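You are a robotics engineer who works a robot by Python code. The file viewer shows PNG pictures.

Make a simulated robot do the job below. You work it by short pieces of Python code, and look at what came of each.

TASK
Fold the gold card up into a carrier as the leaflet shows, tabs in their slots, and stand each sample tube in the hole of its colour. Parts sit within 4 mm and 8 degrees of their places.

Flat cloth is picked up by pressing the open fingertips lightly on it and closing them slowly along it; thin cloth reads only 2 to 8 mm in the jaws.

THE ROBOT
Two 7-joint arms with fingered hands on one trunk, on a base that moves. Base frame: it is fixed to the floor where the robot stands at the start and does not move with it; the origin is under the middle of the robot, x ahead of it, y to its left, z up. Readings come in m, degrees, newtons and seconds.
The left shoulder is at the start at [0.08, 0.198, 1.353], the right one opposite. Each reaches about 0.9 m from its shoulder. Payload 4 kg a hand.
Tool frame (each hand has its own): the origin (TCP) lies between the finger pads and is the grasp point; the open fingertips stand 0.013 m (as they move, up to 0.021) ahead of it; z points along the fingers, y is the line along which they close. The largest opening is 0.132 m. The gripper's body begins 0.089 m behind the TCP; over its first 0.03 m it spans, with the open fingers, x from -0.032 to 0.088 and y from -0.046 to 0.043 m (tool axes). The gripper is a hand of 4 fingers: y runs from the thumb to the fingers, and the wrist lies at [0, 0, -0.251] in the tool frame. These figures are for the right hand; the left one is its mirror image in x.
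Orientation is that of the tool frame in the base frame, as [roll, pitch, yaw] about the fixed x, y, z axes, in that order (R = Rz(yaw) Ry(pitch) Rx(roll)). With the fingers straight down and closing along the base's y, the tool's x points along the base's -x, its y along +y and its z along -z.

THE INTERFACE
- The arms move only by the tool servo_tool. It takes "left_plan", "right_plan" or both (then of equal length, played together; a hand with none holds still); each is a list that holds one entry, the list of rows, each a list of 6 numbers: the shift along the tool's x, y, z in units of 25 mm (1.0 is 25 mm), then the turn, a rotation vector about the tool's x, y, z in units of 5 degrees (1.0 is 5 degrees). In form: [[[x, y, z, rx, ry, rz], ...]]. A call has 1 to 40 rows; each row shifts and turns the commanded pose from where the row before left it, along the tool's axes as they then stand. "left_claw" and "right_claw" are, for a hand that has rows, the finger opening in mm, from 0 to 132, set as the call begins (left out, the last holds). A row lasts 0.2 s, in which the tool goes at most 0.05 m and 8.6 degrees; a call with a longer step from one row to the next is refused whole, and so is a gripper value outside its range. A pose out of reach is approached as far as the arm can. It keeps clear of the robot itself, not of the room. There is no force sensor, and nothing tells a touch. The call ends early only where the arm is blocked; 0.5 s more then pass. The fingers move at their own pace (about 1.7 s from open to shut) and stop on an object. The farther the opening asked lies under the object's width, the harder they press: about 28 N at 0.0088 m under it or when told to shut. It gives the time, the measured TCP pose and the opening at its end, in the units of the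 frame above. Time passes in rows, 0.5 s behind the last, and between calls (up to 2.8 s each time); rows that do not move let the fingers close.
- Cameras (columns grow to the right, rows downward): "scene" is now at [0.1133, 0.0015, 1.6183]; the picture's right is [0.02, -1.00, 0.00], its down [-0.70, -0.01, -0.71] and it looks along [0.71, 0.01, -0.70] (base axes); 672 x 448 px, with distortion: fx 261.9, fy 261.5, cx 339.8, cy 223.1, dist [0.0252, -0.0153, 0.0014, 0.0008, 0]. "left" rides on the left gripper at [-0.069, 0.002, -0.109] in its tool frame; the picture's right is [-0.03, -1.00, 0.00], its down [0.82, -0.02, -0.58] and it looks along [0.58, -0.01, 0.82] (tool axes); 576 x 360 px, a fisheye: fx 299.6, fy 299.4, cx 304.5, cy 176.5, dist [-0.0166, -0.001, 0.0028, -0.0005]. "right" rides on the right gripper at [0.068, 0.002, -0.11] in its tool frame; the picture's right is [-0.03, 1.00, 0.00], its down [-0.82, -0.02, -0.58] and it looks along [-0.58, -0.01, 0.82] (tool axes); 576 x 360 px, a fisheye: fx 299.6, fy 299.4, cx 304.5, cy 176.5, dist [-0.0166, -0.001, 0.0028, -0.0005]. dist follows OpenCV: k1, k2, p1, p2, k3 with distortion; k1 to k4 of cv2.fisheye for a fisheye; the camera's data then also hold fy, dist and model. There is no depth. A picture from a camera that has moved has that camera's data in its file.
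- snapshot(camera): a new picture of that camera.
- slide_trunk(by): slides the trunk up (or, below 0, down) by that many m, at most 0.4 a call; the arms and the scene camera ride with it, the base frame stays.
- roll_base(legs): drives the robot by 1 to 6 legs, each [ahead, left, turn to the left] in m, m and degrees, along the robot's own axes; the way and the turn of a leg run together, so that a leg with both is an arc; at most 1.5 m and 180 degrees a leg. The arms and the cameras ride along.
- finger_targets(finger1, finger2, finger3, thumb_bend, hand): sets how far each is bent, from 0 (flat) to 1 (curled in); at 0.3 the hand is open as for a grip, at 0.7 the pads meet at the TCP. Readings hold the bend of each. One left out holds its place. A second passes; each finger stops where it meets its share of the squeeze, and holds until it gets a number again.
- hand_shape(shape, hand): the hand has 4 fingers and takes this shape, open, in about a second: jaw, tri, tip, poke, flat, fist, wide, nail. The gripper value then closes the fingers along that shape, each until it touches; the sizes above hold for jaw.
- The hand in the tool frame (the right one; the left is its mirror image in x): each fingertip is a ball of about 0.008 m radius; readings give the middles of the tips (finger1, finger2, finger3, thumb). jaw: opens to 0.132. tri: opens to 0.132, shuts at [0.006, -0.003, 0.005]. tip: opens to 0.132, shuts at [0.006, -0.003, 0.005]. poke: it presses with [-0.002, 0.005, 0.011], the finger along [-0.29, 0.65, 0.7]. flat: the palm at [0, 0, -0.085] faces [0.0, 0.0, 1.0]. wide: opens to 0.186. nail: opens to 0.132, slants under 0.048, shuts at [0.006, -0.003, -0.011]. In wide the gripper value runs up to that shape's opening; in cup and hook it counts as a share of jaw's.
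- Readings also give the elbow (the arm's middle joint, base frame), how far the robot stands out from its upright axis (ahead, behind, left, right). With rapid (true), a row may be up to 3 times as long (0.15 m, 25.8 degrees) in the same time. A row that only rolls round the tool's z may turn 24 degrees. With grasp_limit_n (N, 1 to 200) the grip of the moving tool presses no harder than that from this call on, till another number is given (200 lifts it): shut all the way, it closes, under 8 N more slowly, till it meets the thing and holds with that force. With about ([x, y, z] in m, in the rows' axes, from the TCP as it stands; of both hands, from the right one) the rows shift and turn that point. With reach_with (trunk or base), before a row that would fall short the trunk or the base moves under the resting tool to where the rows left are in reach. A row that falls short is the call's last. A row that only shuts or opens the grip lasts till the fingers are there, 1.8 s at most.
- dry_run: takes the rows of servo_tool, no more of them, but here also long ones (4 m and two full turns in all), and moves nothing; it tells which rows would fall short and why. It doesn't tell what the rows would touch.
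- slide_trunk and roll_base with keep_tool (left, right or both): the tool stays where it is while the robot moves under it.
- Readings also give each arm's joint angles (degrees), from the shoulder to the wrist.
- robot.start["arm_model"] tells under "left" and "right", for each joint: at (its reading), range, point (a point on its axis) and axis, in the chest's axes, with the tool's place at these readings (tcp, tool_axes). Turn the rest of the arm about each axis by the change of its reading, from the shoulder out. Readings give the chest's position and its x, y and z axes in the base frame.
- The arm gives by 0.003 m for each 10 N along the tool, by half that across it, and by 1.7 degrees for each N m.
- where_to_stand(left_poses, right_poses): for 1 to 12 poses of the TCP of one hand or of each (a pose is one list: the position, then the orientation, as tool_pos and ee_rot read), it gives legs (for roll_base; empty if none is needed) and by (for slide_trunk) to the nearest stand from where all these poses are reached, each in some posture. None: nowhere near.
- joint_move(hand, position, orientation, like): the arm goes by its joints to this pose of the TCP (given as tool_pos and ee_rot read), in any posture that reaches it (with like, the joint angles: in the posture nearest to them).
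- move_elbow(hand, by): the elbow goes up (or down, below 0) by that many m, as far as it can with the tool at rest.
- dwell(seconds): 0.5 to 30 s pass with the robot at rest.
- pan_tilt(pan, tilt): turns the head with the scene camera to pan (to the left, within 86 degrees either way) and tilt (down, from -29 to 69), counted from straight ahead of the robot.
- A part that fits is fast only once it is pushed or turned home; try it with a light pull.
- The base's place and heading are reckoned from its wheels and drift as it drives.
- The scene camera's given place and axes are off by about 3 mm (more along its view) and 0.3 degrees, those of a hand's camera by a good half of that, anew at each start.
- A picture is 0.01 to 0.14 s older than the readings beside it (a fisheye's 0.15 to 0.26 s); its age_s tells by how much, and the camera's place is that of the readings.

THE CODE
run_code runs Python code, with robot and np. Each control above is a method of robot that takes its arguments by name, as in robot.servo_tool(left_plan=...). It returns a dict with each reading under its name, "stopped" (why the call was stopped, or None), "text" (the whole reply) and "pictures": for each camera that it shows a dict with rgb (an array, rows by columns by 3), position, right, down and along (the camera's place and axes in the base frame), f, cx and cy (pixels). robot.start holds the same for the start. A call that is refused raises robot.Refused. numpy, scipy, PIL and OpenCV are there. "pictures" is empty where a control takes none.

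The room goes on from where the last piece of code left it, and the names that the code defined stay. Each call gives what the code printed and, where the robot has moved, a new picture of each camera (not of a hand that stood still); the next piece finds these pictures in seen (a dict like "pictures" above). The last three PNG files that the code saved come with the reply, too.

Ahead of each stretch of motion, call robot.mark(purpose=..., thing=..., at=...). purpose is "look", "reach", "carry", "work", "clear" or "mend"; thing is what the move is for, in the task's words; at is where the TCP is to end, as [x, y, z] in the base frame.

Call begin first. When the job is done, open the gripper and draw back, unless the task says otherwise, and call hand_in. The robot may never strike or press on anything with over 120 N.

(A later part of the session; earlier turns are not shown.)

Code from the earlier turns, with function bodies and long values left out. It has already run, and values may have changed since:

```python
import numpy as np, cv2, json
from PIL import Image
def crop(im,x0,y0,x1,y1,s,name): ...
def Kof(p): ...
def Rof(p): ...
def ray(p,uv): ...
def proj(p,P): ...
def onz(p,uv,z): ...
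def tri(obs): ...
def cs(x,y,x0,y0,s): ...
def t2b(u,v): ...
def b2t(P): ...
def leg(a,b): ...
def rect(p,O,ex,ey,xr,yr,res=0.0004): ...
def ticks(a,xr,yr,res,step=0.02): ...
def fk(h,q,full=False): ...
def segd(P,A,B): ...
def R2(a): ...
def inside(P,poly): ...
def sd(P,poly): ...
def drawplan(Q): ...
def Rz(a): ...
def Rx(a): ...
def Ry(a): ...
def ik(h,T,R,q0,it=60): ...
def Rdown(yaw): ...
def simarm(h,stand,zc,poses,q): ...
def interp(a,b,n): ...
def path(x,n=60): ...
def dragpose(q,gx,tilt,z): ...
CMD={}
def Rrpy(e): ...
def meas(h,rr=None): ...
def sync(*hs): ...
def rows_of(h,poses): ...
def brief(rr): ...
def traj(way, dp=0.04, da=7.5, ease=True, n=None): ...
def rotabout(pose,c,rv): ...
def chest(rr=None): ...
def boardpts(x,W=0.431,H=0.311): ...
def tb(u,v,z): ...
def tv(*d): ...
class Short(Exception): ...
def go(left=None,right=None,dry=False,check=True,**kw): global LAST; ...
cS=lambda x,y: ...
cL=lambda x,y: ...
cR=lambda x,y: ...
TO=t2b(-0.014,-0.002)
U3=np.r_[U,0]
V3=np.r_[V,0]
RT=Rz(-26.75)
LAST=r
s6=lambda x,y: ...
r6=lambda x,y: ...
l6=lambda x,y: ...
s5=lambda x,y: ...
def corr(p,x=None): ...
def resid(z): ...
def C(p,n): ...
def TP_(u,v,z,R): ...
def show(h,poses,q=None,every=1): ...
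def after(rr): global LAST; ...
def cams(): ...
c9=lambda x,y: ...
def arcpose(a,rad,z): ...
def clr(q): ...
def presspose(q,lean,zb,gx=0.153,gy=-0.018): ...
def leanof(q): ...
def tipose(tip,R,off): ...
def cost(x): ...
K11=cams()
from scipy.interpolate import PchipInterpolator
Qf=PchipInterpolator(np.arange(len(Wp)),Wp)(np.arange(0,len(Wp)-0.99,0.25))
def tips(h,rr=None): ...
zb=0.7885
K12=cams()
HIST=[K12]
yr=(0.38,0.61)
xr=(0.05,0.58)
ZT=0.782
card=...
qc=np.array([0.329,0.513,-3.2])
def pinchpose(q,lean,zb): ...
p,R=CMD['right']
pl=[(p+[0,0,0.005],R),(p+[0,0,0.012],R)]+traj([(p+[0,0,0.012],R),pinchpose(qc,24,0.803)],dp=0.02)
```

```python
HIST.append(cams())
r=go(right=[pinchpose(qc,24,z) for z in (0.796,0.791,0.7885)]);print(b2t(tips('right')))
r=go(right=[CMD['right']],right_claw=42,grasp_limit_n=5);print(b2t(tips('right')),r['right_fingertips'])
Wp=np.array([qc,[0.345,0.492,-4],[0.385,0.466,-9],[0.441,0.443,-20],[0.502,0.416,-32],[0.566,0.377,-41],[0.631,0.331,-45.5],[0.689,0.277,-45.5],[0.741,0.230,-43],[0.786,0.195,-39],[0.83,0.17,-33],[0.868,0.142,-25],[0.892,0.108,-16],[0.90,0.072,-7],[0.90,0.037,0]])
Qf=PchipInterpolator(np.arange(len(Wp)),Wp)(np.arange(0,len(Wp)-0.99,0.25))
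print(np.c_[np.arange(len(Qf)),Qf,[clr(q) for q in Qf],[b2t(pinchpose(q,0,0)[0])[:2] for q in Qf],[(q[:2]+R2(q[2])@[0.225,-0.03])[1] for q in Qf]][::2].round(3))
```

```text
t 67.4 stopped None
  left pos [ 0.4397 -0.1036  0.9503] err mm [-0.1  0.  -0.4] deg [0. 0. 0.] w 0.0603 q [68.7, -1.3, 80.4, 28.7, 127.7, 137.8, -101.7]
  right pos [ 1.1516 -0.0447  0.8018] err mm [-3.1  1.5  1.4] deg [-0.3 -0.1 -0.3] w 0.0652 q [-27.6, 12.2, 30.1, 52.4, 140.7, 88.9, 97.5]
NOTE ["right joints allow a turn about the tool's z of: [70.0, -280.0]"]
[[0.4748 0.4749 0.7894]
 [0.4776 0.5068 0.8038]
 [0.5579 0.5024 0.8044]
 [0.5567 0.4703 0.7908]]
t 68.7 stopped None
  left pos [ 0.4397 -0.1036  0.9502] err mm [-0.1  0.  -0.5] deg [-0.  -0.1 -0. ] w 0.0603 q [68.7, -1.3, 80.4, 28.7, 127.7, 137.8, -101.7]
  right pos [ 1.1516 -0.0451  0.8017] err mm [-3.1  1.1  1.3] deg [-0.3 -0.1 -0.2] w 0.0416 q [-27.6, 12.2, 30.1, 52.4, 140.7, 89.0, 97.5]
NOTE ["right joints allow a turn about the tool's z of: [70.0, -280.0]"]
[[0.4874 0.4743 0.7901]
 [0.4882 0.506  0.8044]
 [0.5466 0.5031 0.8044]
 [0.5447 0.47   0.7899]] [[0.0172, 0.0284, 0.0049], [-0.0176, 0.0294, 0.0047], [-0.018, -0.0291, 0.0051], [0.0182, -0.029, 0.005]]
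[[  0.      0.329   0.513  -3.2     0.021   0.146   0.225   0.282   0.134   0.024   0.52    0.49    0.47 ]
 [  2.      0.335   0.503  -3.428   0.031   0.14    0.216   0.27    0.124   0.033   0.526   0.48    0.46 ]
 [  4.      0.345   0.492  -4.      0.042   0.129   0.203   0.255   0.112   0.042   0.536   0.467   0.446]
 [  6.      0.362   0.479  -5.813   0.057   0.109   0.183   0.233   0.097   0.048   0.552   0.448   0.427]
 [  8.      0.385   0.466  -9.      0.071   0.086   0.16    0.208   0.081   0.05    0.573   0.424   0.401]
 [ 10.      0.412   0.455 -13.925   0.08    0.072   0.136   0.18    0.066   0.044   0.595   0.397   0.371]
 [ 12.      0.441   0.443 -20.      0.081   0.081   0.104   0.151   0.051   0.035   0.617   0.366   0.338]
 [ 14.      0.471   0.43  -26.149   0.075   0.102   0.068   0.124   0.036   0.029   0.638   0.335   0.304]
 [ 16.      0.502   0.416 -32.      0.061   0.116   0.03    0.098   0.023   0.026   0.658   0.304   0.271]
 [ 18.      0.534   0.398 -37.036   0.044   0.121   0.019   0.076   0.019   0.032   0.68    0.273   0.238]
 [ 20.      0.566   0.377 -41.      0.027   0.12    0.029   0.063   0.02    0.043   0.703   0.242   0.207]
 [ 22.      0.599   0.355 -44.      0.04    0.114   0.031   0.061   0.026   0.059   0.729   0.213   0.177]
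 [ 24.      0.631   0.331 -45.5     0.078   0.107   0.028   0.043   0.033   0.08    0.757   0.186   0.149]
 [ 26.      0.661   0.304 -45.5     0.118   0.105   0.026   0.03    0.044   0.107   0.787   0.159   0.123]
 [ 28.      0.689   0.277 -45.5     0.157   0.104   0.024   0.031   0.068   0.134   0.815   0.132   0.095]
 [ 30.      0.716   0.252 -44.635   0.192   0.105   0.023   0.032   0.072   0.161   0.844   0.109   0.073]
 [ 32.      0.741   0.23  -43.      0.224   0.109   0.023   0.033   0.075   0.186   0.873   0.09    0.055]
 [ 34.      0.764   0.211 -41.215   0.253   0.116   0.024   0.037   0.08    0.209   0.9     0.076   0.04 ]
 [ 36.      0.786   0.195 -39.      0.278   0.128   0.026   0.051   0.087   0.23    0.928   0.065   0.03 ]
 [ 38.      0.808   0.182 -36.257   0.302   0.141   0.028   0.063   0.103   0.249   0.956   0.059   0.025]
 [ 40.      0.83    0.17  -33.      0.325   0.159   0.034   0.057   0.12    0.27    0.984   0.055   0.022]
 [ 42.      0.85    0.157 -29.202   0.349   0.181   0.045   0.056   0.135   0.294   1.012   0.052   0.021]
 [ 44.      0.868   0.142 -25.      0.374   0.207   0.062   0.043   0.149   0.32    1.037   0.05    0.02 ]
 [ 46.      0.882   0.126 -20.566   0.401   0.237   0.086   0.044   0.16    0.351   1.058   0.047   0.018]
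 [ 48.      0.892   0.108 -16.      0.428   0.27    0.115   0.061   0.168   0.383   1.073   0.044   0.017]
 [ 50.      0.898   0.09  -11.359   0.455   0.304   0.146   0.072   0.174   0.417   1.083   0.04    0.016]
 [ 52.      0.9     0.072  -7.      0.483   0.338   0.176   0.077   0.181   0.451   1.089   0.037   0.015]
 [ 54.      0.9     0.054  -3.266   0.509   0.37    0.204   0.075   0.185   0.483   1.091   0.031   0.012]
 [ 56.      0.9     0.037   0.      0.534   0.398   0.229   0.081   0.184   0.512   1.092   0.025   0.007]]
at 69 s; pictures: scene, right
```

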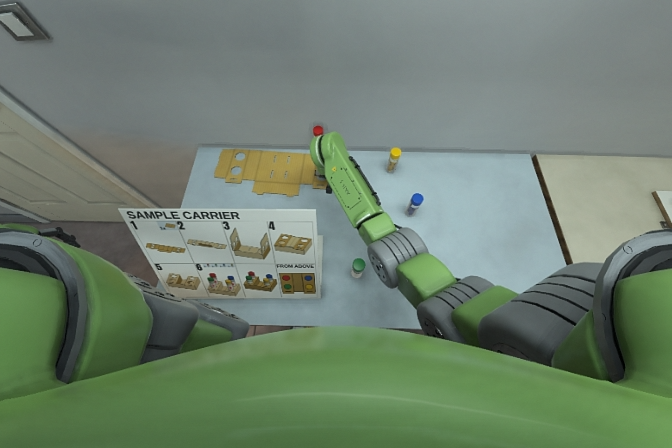

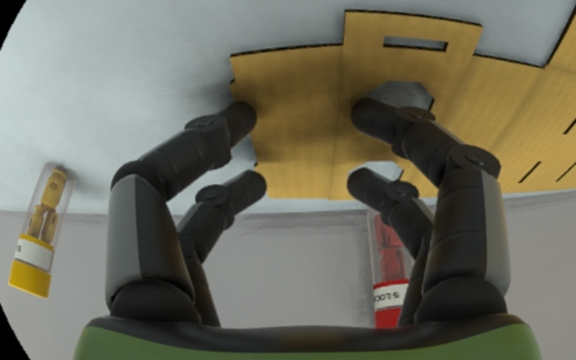

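```python
K13=cams();HIST.append(K13)
xr=(0.34,0.60);yr=(0.40,0.58)
def mark_pts(a,P,xr,yr,res,col=(0,255,0),rad=0.008):
    for p in P: cv2.circle(a,(int((p[0]-xr[0])/res),int((yr[1]-p[1])/res)),int(rad/res),col,1)
    return a
ims=[mark_pts(ticks(rect(K['right'],[*TO,0.784],U3,V3,xr,yr,0.0003),xr,yr,0.0003,0.02),b2t(tips('right')),xr,yr,0.0003) for K in HIST[-2:]]
Image.fromarray(np.vstack(ims)).save('a.png')
crop(K13['right']['rgb'],190,20,460,220,5,'b.png')
print(r['right_bend'],r['text'])
```

```text
[0.58, 0.58, 0.57, 0.57] time_s: 68.7
left_tool_pos: [0.4397, -0.1036, 0.9502]
left_ee_rot: [180.0, 0.0, -6.0]
left_width: 0.0603
left_shape: jaw
left_bend: [0.52, 0.52, 0.52, 0.51]
left_fingertips: [[-0.0177, 0.0385, 0.0045], [0.0186, 0.0383, 0.0049], [0.018, -0.0376, 0.0053], [-0.0178, -0.0377, 0.0047]]
left_joint angles: [68.7, -1.3, 80.4, 28.7, 127.7, 137.8, -101.7]
left_elbow: [0.6505, -0.3251, 1.1434]
right_tool_pos: [1.1516, -0.0451, 0.8017]
right_ee_rot: [-179.7, 23.8, -120.0]
right_width: 0.0416
right_shape: jaw
right_bend: [0.58, 0.58, 0.57, 0.57]
right_fingertips: [[0.0172, 0.0284, 0.0049], [-0.0176, 0.0294, 0.0047], [-0.018, -0.0291, 0.0051], [0.0182, -0.029, 0.005]]
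right_joint angles: [-27.6, 12.2, 30.1, 52.4, 140.7, 89.0, 97.5]
right_elbow: [1.1134, -0.4419, 1.0436]
right joints allow a turn about the tool's z of: [70.0, -280.0]
trunk travel left (down, up): [-0.72, 0.12]
robot x, y, heading: [0.9065, -0.6054, 64.8]
stands out: [0.643, 0.275, 0.729, 0.287]
chest position: [0.9053, -0.6012, 1.3071]
chest axes: [[0.4274, 0.9041, -0.0015], [-0.9041, 0.4274, -0.0017], [-0.0009, 0.0021, 1.0]]
head pan, tilt: [0.0, 66.1]
at 69 s; pictures: a.png, b.png
```

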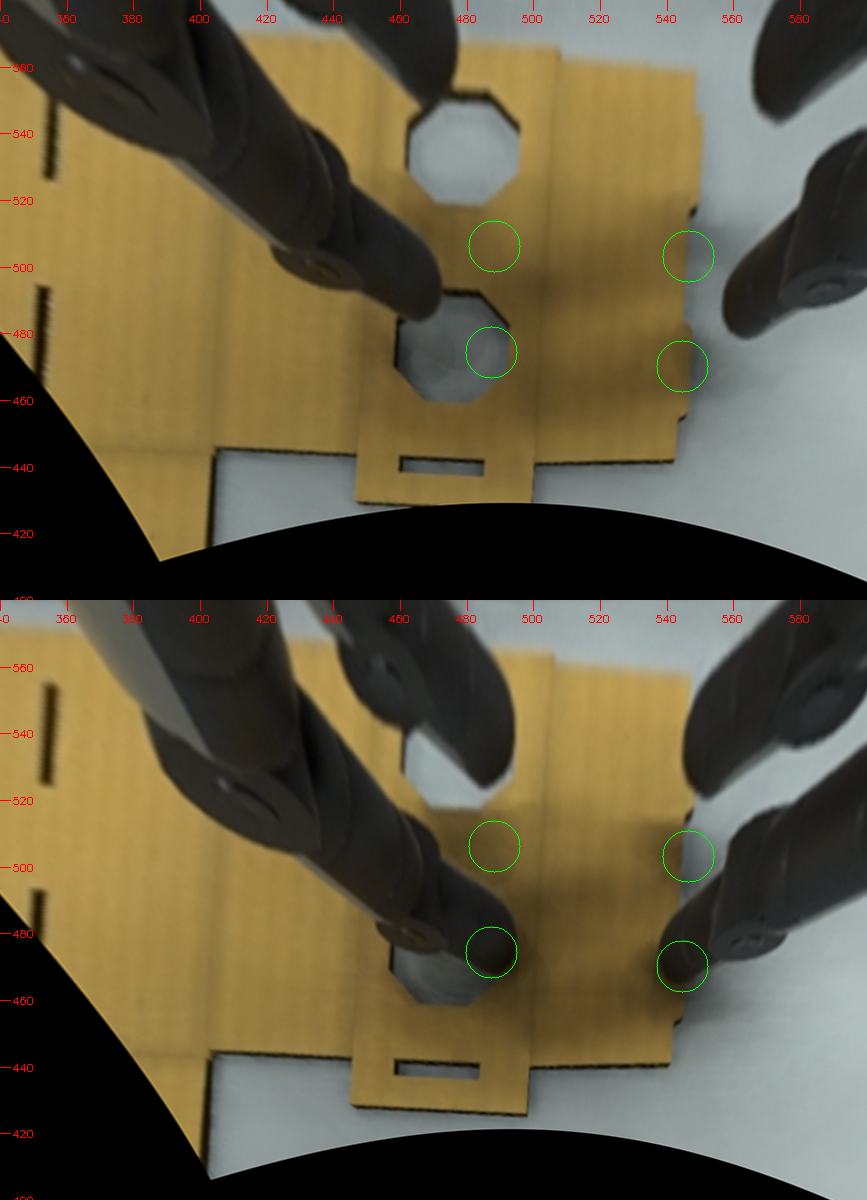

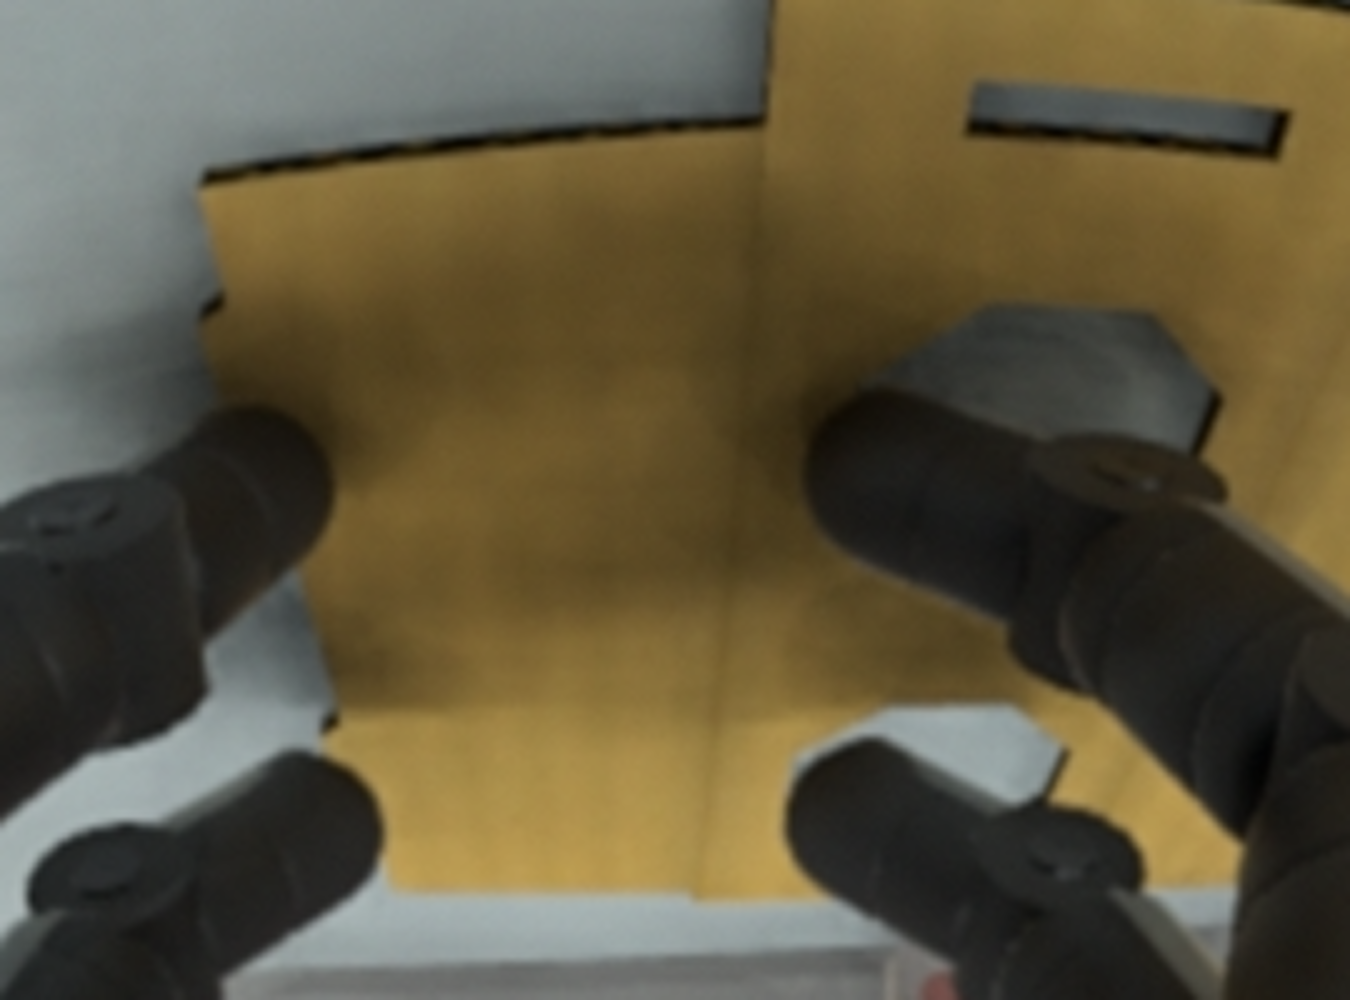

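```python
robot.mark(purpose="mend",thing="gold card",at=pinchpose(qc,24,0.7855)[0].tolist())
qc=np.array([0.331,0.514,-3.2])
r=go(right=[CMD['right']]*2+[pinchpose(qc,24,0.787),pinchpose(qc,24,0.7855)],right_claw=64);print(b2t(tips('right')),r['right_fingertips'],r['chest position'])
```

```text
t 70.4 stopped None
  left pos [ 0.4394 -0.104   0.9502] err mm [-0.4 -0.4 -0.5] deg [-0.  -0.1 -0. ] w 0.0603 q [68.6, -1.3, 80.4, 28.7, 127.7, 137.7, -101.6]
  right pos [ 1.1528 -0.0448  0.8015] err mm [-4.2  1.5  4.1] deg [-0.1  0.4 -0. ] w 0.0616 q [-27.1, 12.4, 29.8, 52.3, 141.6, 88.4, 97.3]
NOTE ["right joints allow a turn about the tool's z of: [70.0, -280.0]"]
[[0.47   0.4751 0.7897]
 [0.4828 0.5083 0.8041]
 [0.5544 0.5031 0.8044]
 [0.5544 0.4706 0.7895]] [[0.0183, 0.0466, 0.0051], [-0.0185, 0.0358, 0.0055], [-0.0177, -0.036, 0.0044], [0.018, -0.0379, 0.005]] [0.9056, -0.6016, 1.3077]
at 70 s; pictures: scene, right
```

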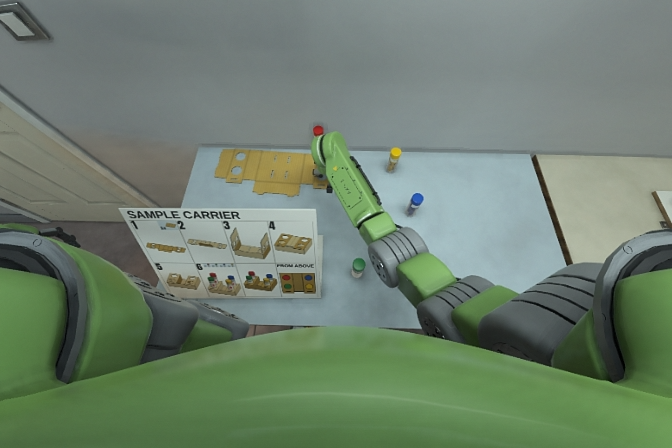

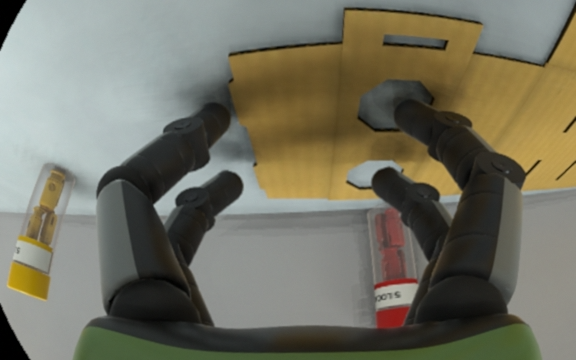

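```python
HIST.append(cams())
r=go(right=[pinchpose(qc,24,0.788)])
r=go(right=[CMD['right']],right_claw=26,grasp_limit_n=5);print(b2t(tips('right')),r['right_fingertips'])
```

```text
t 71.1 stopped None
  left pos [ 0.4397 -0.1036  0.9503] err mm [-0.1  0.  -0.4] deg [0. 0. 0.] w 0.0603 q [68.7, -1.3, 80.5, 28.7, 127.7, 137.8, -101.7]
  right pos [ 1.1543 -0.0451  0.8022] err mm [-2.7  1.2  2.3] deg [-0.1  0.2 -0.2] w 0.0616 q [-27.1, 12.0, 30.1, 52.7, 141.4, 88.6, 97.2]
NOTE ["right joints allow a turn about the tool's z of: [70.0, -280.0]"]
t 72.0 stopped None
  left pos [ 0.4395 -0.1038  0.9502] err mm [-0.3 -0.2 -0.5] deg [-0.  -0.1 -0. ] w 0.0603 q [68.7, -1.3, 80.4, 28.7, 127.7, 137.8, -101.7]
  right pos [ 1.1535 -0.0457  0.8032] err mm [-3.5  0.6  3.3] deg [-0.2  0.1 -0.2] w 0.0294 q [-27.1, 12.2, 30.1, 52.6, 141.2, 88.8, 97.1]
NOTE ["right joints allow a turn about the tool's z of: [70.0, -280.0]"]
[[0.4882 0.4747 0.7911]
 [0.4978 0.5065 0.8055]
 [0.5414 0.5035 0.8059]
 [0.5411 0.4716 0.7905]] [[0.0174, 0.0295, 0.0055], [-0.0179, 0.0218, 0.0054], [-0.0177, -0.0219, 0.0049], [0.0176, -0.0235, 0.0061]]
at 72 s; pictures: scene, right
```

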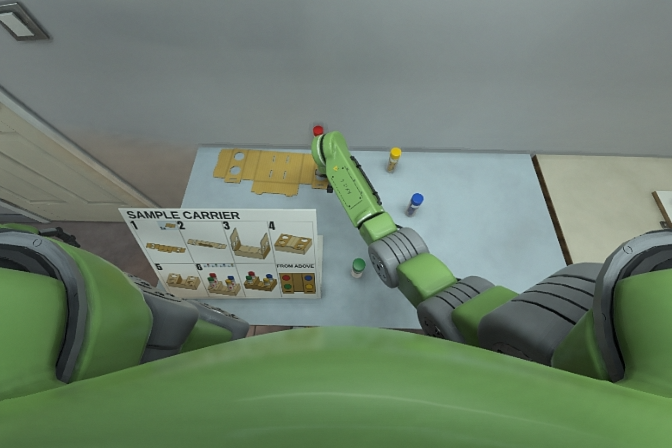

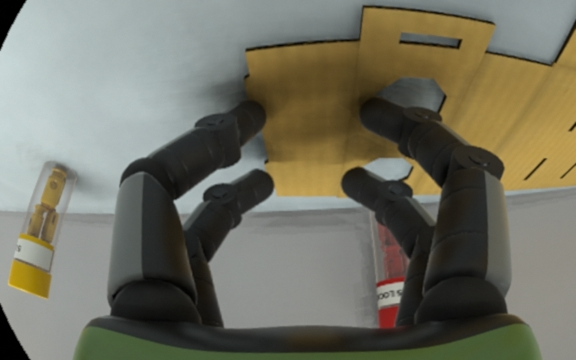

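```python
K14=cams();HIST.append(K14)
qc=np.array([0.324,0.513,-3.5])
def pinchpose(q,lean,zb): return presspose(q,lean,zb,gx=0.199,gy=-0.028)
print(b2t(pinchpose(qc,24,0.788)[0]),b2t(CMD['right'][0]))
Wp[0]=qc;Qf=PchipInterpolator(np.arange(len(Wp)),Wp)(np.arange(0,len(Wp)-0.99,0.25))
robot.mark(purpose="carry",thing="gold card",at=pinchpose(Qf[27],24,0.788)[0].tolist())
pl=traj([CMD['right']]+[pinchpose(q,24,0.7885) for q in Qf[1:8]],dp=0.012,da=2)
r=go(right=pl);print(b2t(tips('right')),r['right_fingertips'])
```

```text
[0.5218 0.4873 0.7999] [0.5218 0.4877 0.7999]
t 73.9 stopped None
  left pos [ 0.4398 -0.1037  0.9502] err mm [ 0.  -0.1 -0.5] deg [-0.  -0.1 -0. ] w 0.0603 q [68.6, -1.2, 80.3, 28.6, 127.7, 137.7, -101.6]
  right pos [ 1.1718 -0.1145  0.804 ] err mm [-3.1  1.3  3.6] deg [ 0.3 -0.3 -0.1] w 0.0309 q [-26.1, -4.5, 37.2, 66.6, 137.7, 94.8, 96.5]
NOTE ["right joints allow a turn about the tool's z of: [70.0, -280.0]"]
[[0.5335 0.4234 0.7927]
 [0.5529 0.4529 0.8088]
 [0.582  0.449  0.8091]
 [0.5861 0.4161 0.7928]] [[0.0175, 0.0307, 0.0044], [-0.018, 0.0153, 0.0029], [-0.0181, -0.0141, 0.0026], [0.0179, -0.0224, 0.0042]]
at 74 s; pictures: scene, right
```

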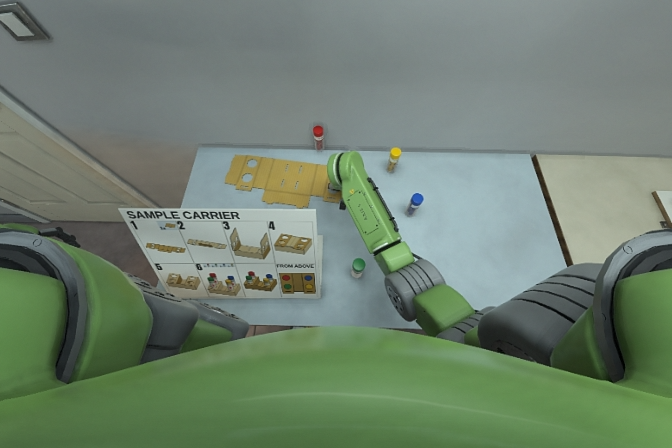

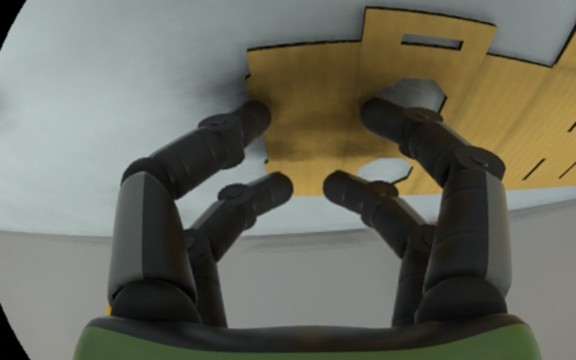

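```python
HIST.append(cams())
def lean2(i): return float(np.interp(i,[7,16],[24,12]))
full=traj([CMD['right']]+[pinchpose(Qf[i],lean2(i),0.7885) for i in range(8,29)],dp=0.025,da=4)
rr=go(right=full,dry=True)
pl=traj([CMD['right']]+[pinchpose(Qf[i],lean2(i),0.7885) for i in range(8,17)],dp=0.016,da=2.6)
r=go(right=pl);print(b2t(tips('right')),r['right_fingertips'])
```

```text
right hand would fall short: row 16, 17, 18 (row 16: the arm would meet the robot's body; short by 0.006 m and 0.0 degrees; no clear posture reaches the last pose from here; it does with the base 0.071 m ahead and 0.071 to the left; it does with the tool turned by [-14.0, -4.0, -3.0] degrees about the base axes; with reach_with the robot looks for a place from which the rows are in reach)
right fingertips at the last pose, as now bent (base frame): [[1.233, -0.477, 0.789], [1.271, -0.482, 0.799], [1.28, -0.509, 0.799], [1.249, -0.528, 0.789]]
t 76.6 stopped None
  left pos [ 0.4397 -0.1037  0.9502] err mm [-0.1 -0.1 -0.5] deg [-0.  -0.1 -0. ] w 0.0603 q [68.6, -1.1, 80.2, 28.6, 127.7, 137.7, -101.6]
  right pos [ 1.1987 -0.2776  0.7995] err mm [-1.7 -0.2  2.4] deg [ 0.1 -0.   0.1] w 0.0308 q [-19.0, -28.3, 46.2, 85.2, 131.1, 117.3, 101.4]
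NOTE ["right joints allow a turn about the tool's z of: [70.0, -280.0]"]
[[0.6286 0.3024 0.7916]
 [0.6599 0.3235 0.8005]
 [0.6848 0.3079 0.8007]
 [0.6734 0.274  0.7916]] [[0.0175, 0.0307, 0.0044], [-0.018, 0.0153, 0.0029], [-0.0181, -0.0141, 0.0026], [0.0179, -0.0224, 0.0042]]
at 77 s; pictures: scene, right
```

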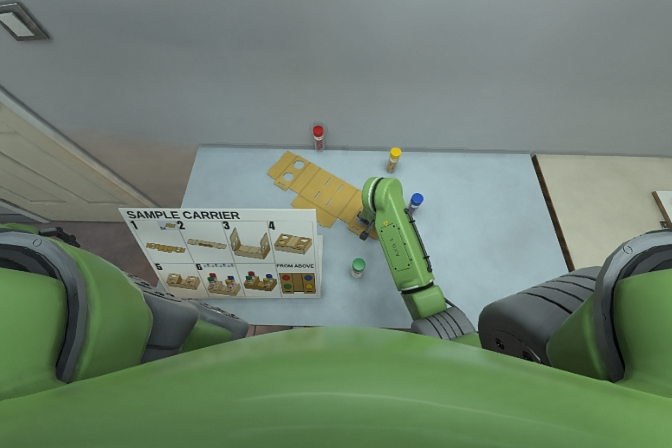

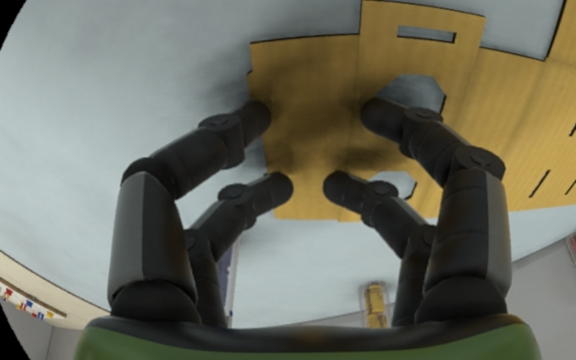

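```python
K=cams();HIST.append(K)
def overlay_top(p,q,xr=(0.2,1.2),yr=(-0.12,0.64),res=0.0008,z=0.783,name='a.png'):
    a=ticks(rect(p,[*TO,z],U3,V3,xr,yr,res),xr,yr,res,0.05)
    c=card@R2(q[2]).T+q[:2]
    cv2.polylines(a,[np.c_[(c[:,0]-xr[0])/res,(yr[1]-c[:,1])/res].round().astype(np.int32)],True,(255,0,0),1)
    Image.fromarray(a).save(name)
overlay_top(K['scene'],Qf[16])
pl=traj([CMD['right']]+[pinchpose(Qf[i],12,0.7885) for i in range(17,26)],dp=0.018,da=2.6)
rr=go(right=pl,dry=True)
```

```text
every row is in reach
right fingertips at the last pose, as now bent (base frame): [[1.213, -0.422, 0.789], [1.251, -0.426, 0.799], [1.26, -0.454, 0.799], [1.229, -0.472, 0.789]]
at 77 s; pictures: scene, a.png
```

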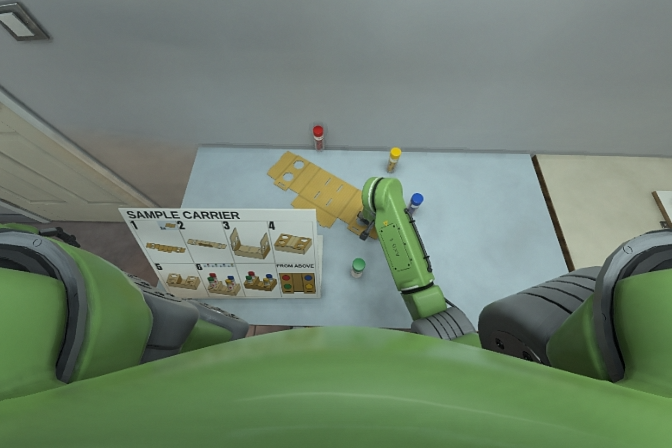

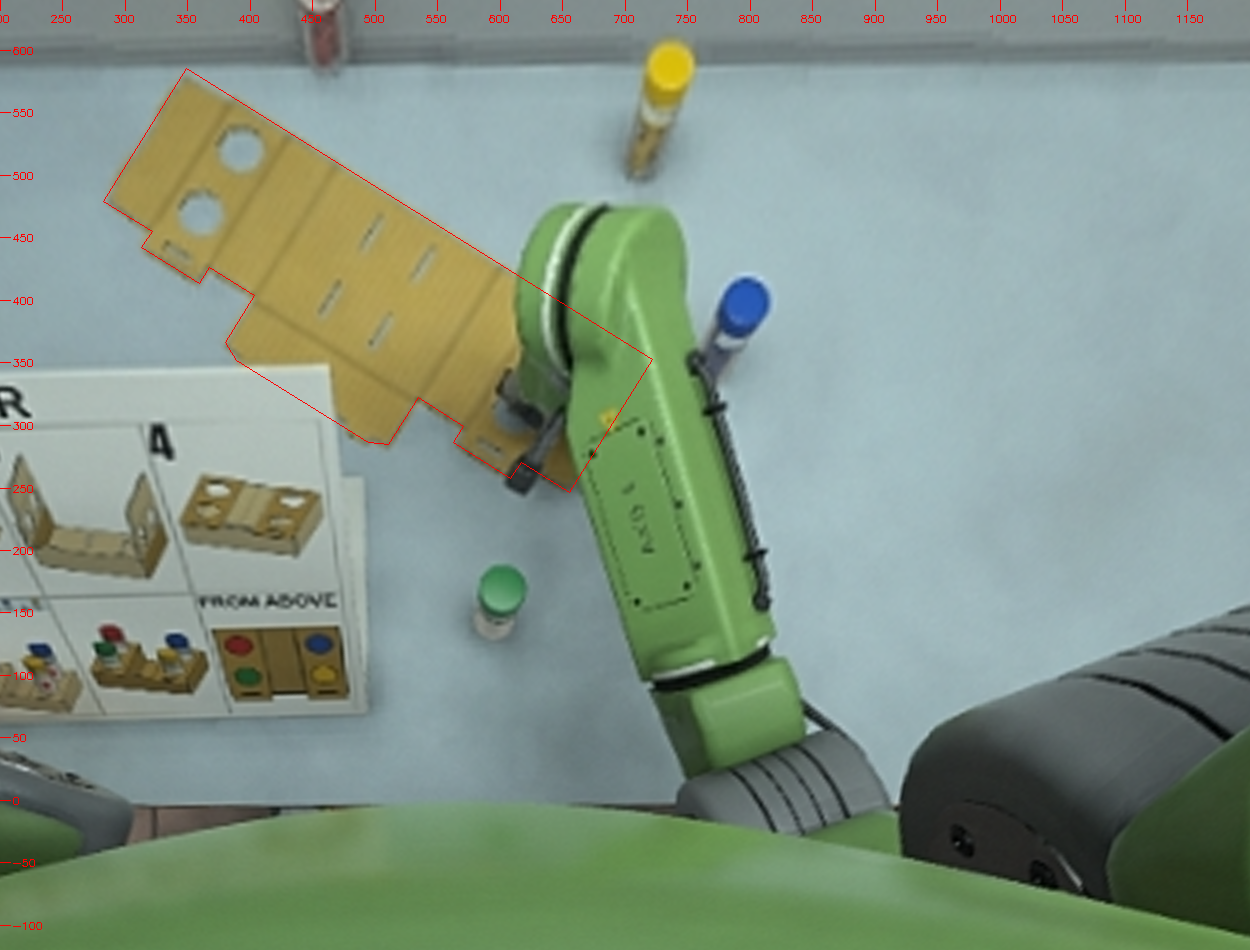

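```python
r=go(right=pl);print(b2t(tips('right')),r['right_fingertips'])
```

```text
t 79.3 stopped None
  left pos [ 0.4395 -0.1039  0.9509] err mm [-0.3 -0.3  0.2] deg [0. 0. 0.] w 0.0603 q [68.6, -1.0, 80.6, 28.4, 127.5, 138.0, -101.8]
  right pos [ 1.2388 -0.4454  0.7979] err mm [-2.5  1.4  0.8] deg [ 0.3 -0.   0.2] w 0.0302 q [-0.7, -54.6, 41.6, 111.2, 136.3, 109.2, 101.7]
NOTE ["right joints allow a turn about the tool's z of: [70.0, -280.0]"]
[[0.7414 0.1786 0.7901]
 [0.7767 0.1918 0.7989]
 [0.798  0.1701 0.7982]
 [0.7785 0.1405 0.7899]] [[0.0175, 0.0307, 0.0044], [-0.018, 0.0153, 0.0029], [-0.0177, -0.0151, 0.0034], [0.0179, -0.0224, 0.0042]]
at 79 s; pictures: scene, right
```

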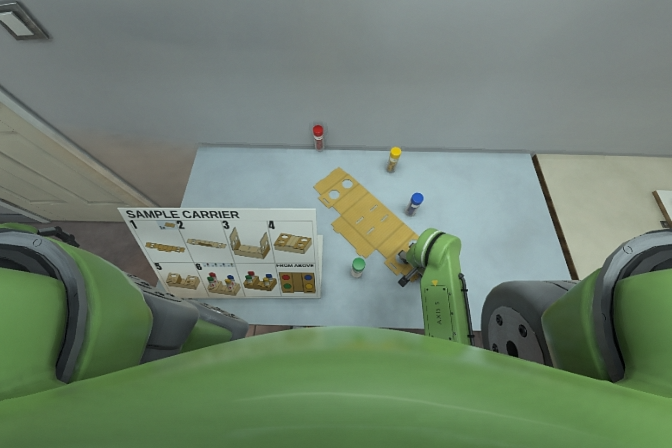

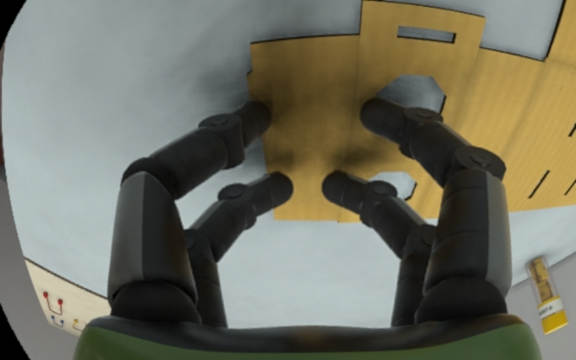

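```python
HIST.append(cams())
T0=(b2t(CMD['right'][0]),RT.T@CMD['right'][1])
q=LAST['right_joint angles']
for s in np.linspace(0,1,6):
    stand=np.array([0.548,-0.122,91.5])*(1-s)+s*np.array([0.87,-0.42,90])
    (q,e,pts),=simarm('right',stand,1.25,[T0],q);print(stand.round(2),q.round(0),round(e,4),pts[3].round(2))
keep=CMD['right'];keep_err=meas('right')[0]-keep[0]
robot.mark(purpose="carry",thing="gold card",at=pinchpose(Qf[-1],12,0.7885)[0].tolist())
rr=robot.slide_trunk(by=-0.06,keep_tool='right');LAST=rr;sync('left');brief(rr);print(rr['chest position'])
assert not rr['stopped'] and np.linalg.norm(meas('right')[0]-keep[0])<0.008
a=rr['robot x, y, heading'];b=[*t2b(0.868,-0.42),63.25]
rr=robot.roll_base(legs=[leg(a,b)],keep_tool='right');LAST=rr;sync('left');brief(rr);print(rr['robot x, y, heading'],b,b2t(np.array(rr['chest position'])))
print(b2t(tips('right')),rr['right_fingertips'])
```

```text
[ 0.55 -0.12 91.5 ] [  0. -59.  50. 115. 130. 121.  93.] 0.0 [ 0.75 -0.17  0.99]
[ 0.61 -0.18 91.2 ] [-15. -48.  57.  99. 122. 130. 102.] 0.0 [ 0.83 -0.16  0.98]
[ 0.68 -0.24 90.9 ] [-24. -32.  59.  83. 119. 133. 107.] 0.0 [ 0.86 -0.14  0.97]
[ 0.74 -0.3  90.6 ] [-29. -12.  53.  67. 120. 132. 113.] 0.0 [ 0.89 -0.13  0.98]
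[ 0.81 -0.36 90.3 ] [-32.  10.  41.  52. 124. 125. 122.] 0.0 [ 0.9  -0.13  1.01]
[ 0.87 -0.42 90.  ] [-35.  39.  20.  34. 132. 111. 134.] 0.0001 [ 0.91 -0.12  1.06]
t 80.8 stopped None
  left pos [ 0.4385 -0.1037  0.8896] err mm [0. 0. 0.] deg [0. 0. 0.] w 0.0603 q [68.6, -0.8, 77.8, 30.8, 127.8, 137.6, -101.5]
  right pos [ 1.2388 -0.445   0.798 ] err mm [-2.5  1.8  0.9] deg [ 0.2 -0.   0.2] w 0.0309 q [-0.9, -55.9, 45.3, 117.8, 128.8, 122.6, 93.3]
[0.907, -0.6039, 1.2541]
t 90.0 stopped None
  left pos [ 0.5999 -0.5019  0.8908] err mm [0. 0. 0.] deg [0. 0. 0.] w 0.0603 q [68.6, -1.3, 78.1, 31.0, 127.8, 137.7, -101.6]
  right pos [ 1.2327 -0.4419  0.7994] err mm [-8.6  4.9  2.3] deg [-0.   0.1  0.4] w 0.0297 q [-34.9, 39.7, 14.6, 40.4, 131.2, 113.0, 132.6]
[1.0571, -1.0095, 63.7] [np.float64(1.0575308321031498), np.float64(-1.0126325629628745), 63.25] [ 0.865  -0.4184  1.2549]
[[0.7342 0.1773 0.7904]
 [0.7707 0.191  0.8   ]
 [0.79   0.1724 0.8011]
 [0.7724 0.1401 0.7904]] [[0.0188, 0.0298, 0.0052], [-0.0179, 0.0137, 0.0032], [-0.0186, -0.0131, 0.0022], [0.0181, -0.0235, 0.0054]]
at 90 s; pictures: scene, right, left
```

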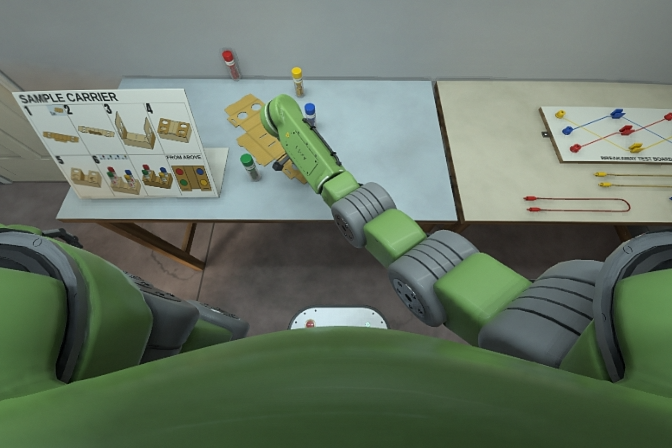

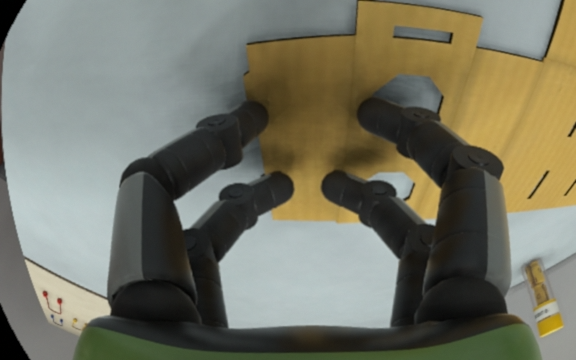

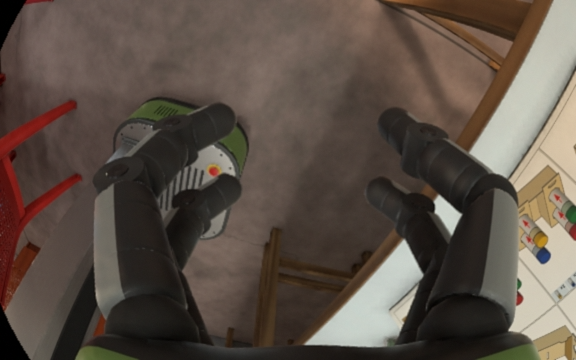

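```python
K=cams();HIST.append(K)
overlay_top(K['scene'],Qf[25],xr=(0.3,1.3))
print(b2t(onz(K['scene'],[(57,219),(200,220),(456,221),(433,80),(122,78)],ZT)))
print(b2t(onz(K['scene'],[(227,53),(297,71),(309.5,107),(246.5,157)],0.882)))
```

```text
[[ 0.0407 -0.0115  0.782 ]
 [ 0.4571 -0.0121  0.782 ]
 [ 1.211  -0.0088  0.782 ]
 [ 1.2238  0.5883  0.782 ]
 [ 0.0315  0.5815  0.782 ]]
[[0.4702 0.5829 0.882 ]
 [0.72   0.4962 0.882 ]
 [0.7702 0.3335 0.882 ]
 [0.6022 0.1396 0.882 ]]
at 90 s; pictures: a.png
```

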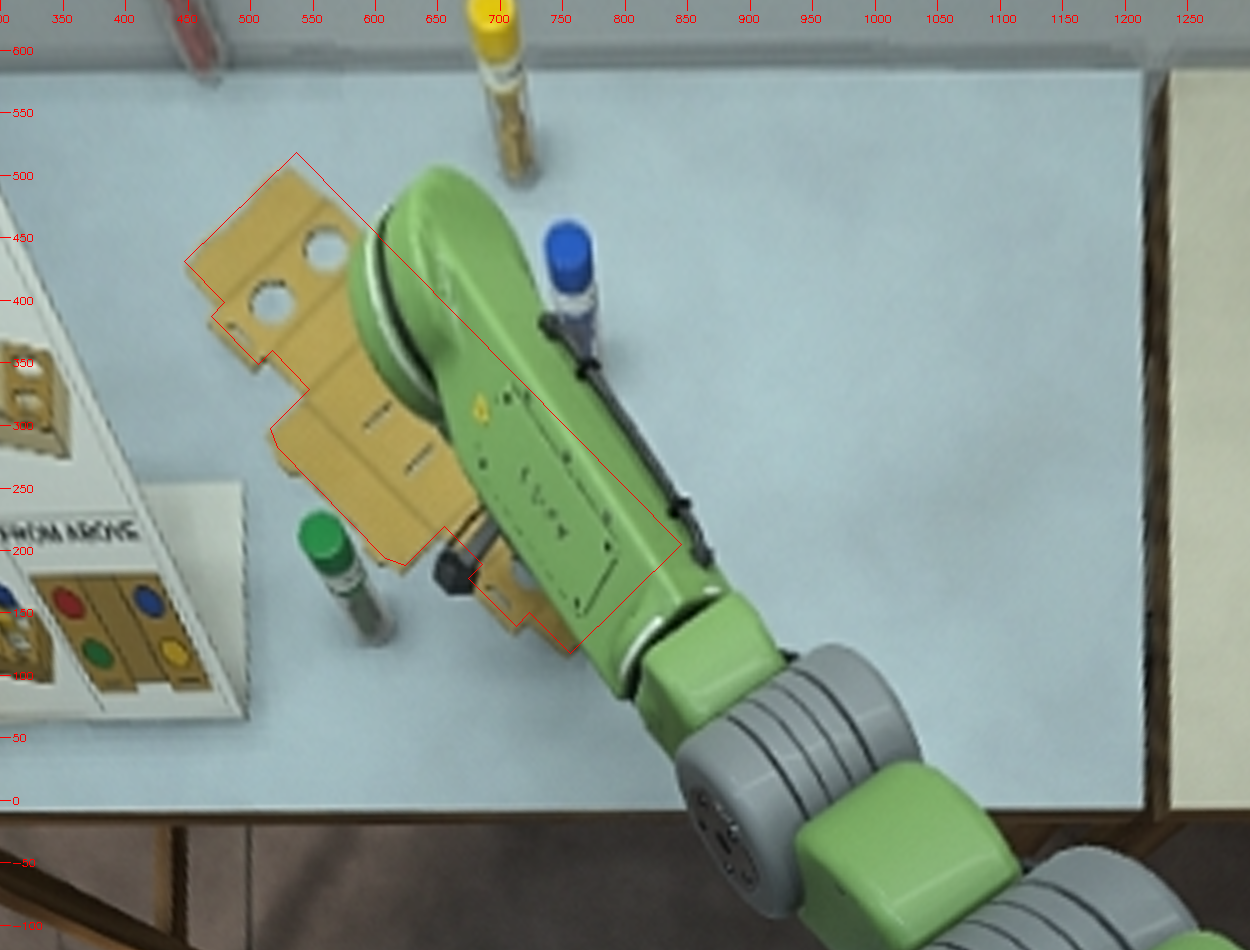

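```python
p,R=meas('right');CMD['right']=(p-np.array([-0.001,0.0005,0.001]),keep[1])
TP=np.array([(0.468,0.592),(0.718,0.502),(0.770,0.335),(0.602,0.140)])
qn=Qf[25]+[*(b2t(CMD['right'][0])-b2t(keep[0]))[:2],0];print(qn)
Wp=np.array([qn,[0.689,0.271,-45.2],[0.741,0.224,-43],[0.786,0.189,-39],[0.828,0.164,-33],[0.862,0.137,-25],[0.882,0.104,-16],[0.886,0.068,-7],[0.885,0.0325,0]])
Qg=PchipInterpolator(np.arange(len(Wp)),Wp)(np.arange(0,len(Wp)-0.99,0.25))
print(np.c_[np.arange(len(Qg)),Qg,[clr(q) for q in Qg],[(q[:2]+R2(q[2])@[0.225,-0.03])[1] for q in Qg]][::2].round(3))
pl=traj([CMD['right']]+[pinchpose(q,12,0.788) for q in Qg[1:]],dp=0.02,da=3);print(len(pl))
rr=go(right=pl,dry=True)
```

```text
[  0.6373   0.3184 -45.5   ]
[[  0.      0.637   0.318 -45.5     0.079   0.109   0.029   0.035   0.029   0.093   0.137]
 [  2.      0.663   0.295 -45.416   0.114   0.107   0.027   0.023   0.043   0.117   0.113]
 [  4.      0.689   0.271 -45.2     0.149   0.106   0.025   0.025   0.067   0.141   0.09 ]
 [  6.      0.715   0.247 -44.389   0.184   0.107   0.024   0.027   0.067   0.167   0.068]
 [  8.      0.741   0.224 -43.      0.217   0.11    0.023   0.027   0.073   0.192   0.049]
 [ 10.      0.764   0.205 -41.245   0.245   0.116   0.024   0.03    0.077   0.215   0.034]
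 [ 12.      0.786   0.189 -39.      0.27    0.126   0.026   0.044   0.086   0.236   0.024]
 [ 14.      0.808   0.176 -36.257   0.293   0.139   0.028   0.058   0.102   0.255   0.019]
 [ 16.      0.828   0.164 -33.      0.316   0.156   0.034   0.05    0.118   0.276   0.016]
 [ 18.      0.847   0.151 -29.202   0.339   0.177   0.046   0.046   0.131   0.299   0.015]
 [ 20.      0.862   0.137 -25.      0.362   0.202   0.063   0.033   0.143   0.325   0.015]
 [ 22.      0.874   0.121 -20.566   0.387   0.232   0.086   0.029   0.152   0.355   0.014]
 [ 24.      0.882   0.104 -16.      0.413   0.264   0.114   0.044   0.158   0.387   0.013]
 [ 26.      0.885   0.086 -11.359   0.439   0.298   0.144   0.053   0.161   0.421   0.012]
 [ 28.      0.886   0.068  -7.      0.467   0.333   0.173   0.056   0.168   0.455   0.011]
 [ 30.      0.886   0.05   -3.266   0.494   0.364   0.2     0.054   0.171   0.487   0.007]
 [ 32.      0.885   0.032   0.      0.52    0.392   0.225   0.062   0.169   0.517   0.003]]
25
every row is in reach
right fingertips at the last pose, as now bent (base frame): [[1.416, -0.718, 0.789], [1.446, -0.694, 0.798], [1.471, -0.706, 0.798], [1.463, -0.741, 0.789]]
at 90 s; pictures: scene
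```

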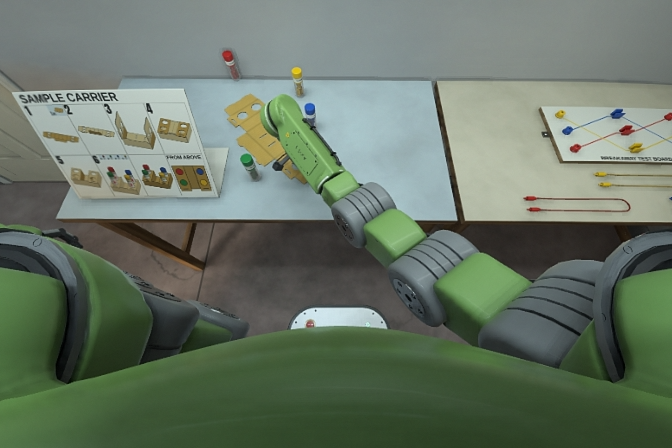

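```python
r=go(right=pl);print(b2t(tips('right')),r['right_fingertips'])
```

```text
t 95.3 stopped None
  left pos [ 0.5997 -0.5018  0.8906] err mm [-0.2  0.1 -0.2] deg [-0.  -0.1 -0. ] w 0.0603 q [68.6, -0.9, 77.8, 30.9, 127.9, 137.5, -101.5]
  right pos [ 1.4493 -0.7147  0.7987] err mm [0.4 1.3 2.1] deg [-0.2  0.3  0.2] w 0.0297 q [4.4, -28.6, 49.4, 91.4, 137.4, 125.0, 42.3]
NOTE ["right joints allow a turn about the tool's z of: [130.0, -220.0]"]
[[1.0527 0.0054 0.7902]
 [1.07   0.0405 0.7992]
 [1.0968 0.0411 0.8003]
 [1.1073 0.0058 0.7897]] [[0.0183, 0.0311, 0.005], [-0.0179, 0.0137, 0.0032], [-0.0186, -0.0131, 0.0022], [0.0181, -0.0235, 0.0054]]
at 95 s; pictures: scene, right
```

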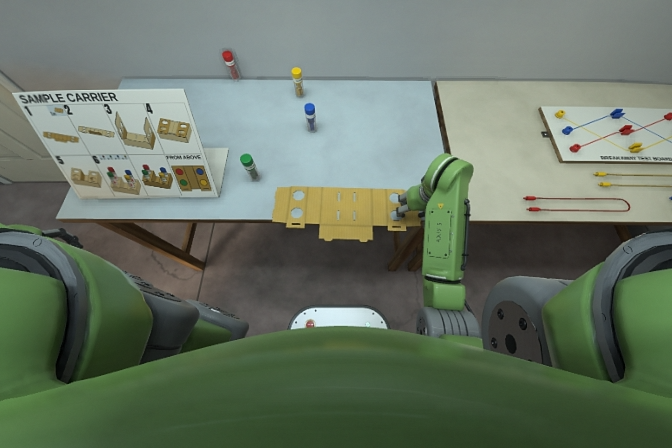

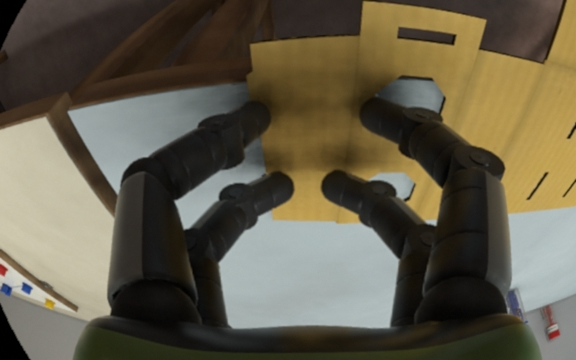

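```python
K=cams();HIST.append(K)
overlay_top(K['scene'],Qg[-1],xr=(0.62,1.16),yr=(-0.11,0.13),res=0.0004)
overlay_top(K['right'],Qg[-1],xr=(0.86,1.24),yr=(-0.09,0.13),res=0.0003,name='b.png')
```

```text
at 95 s; pictures: a.png, b.png
```

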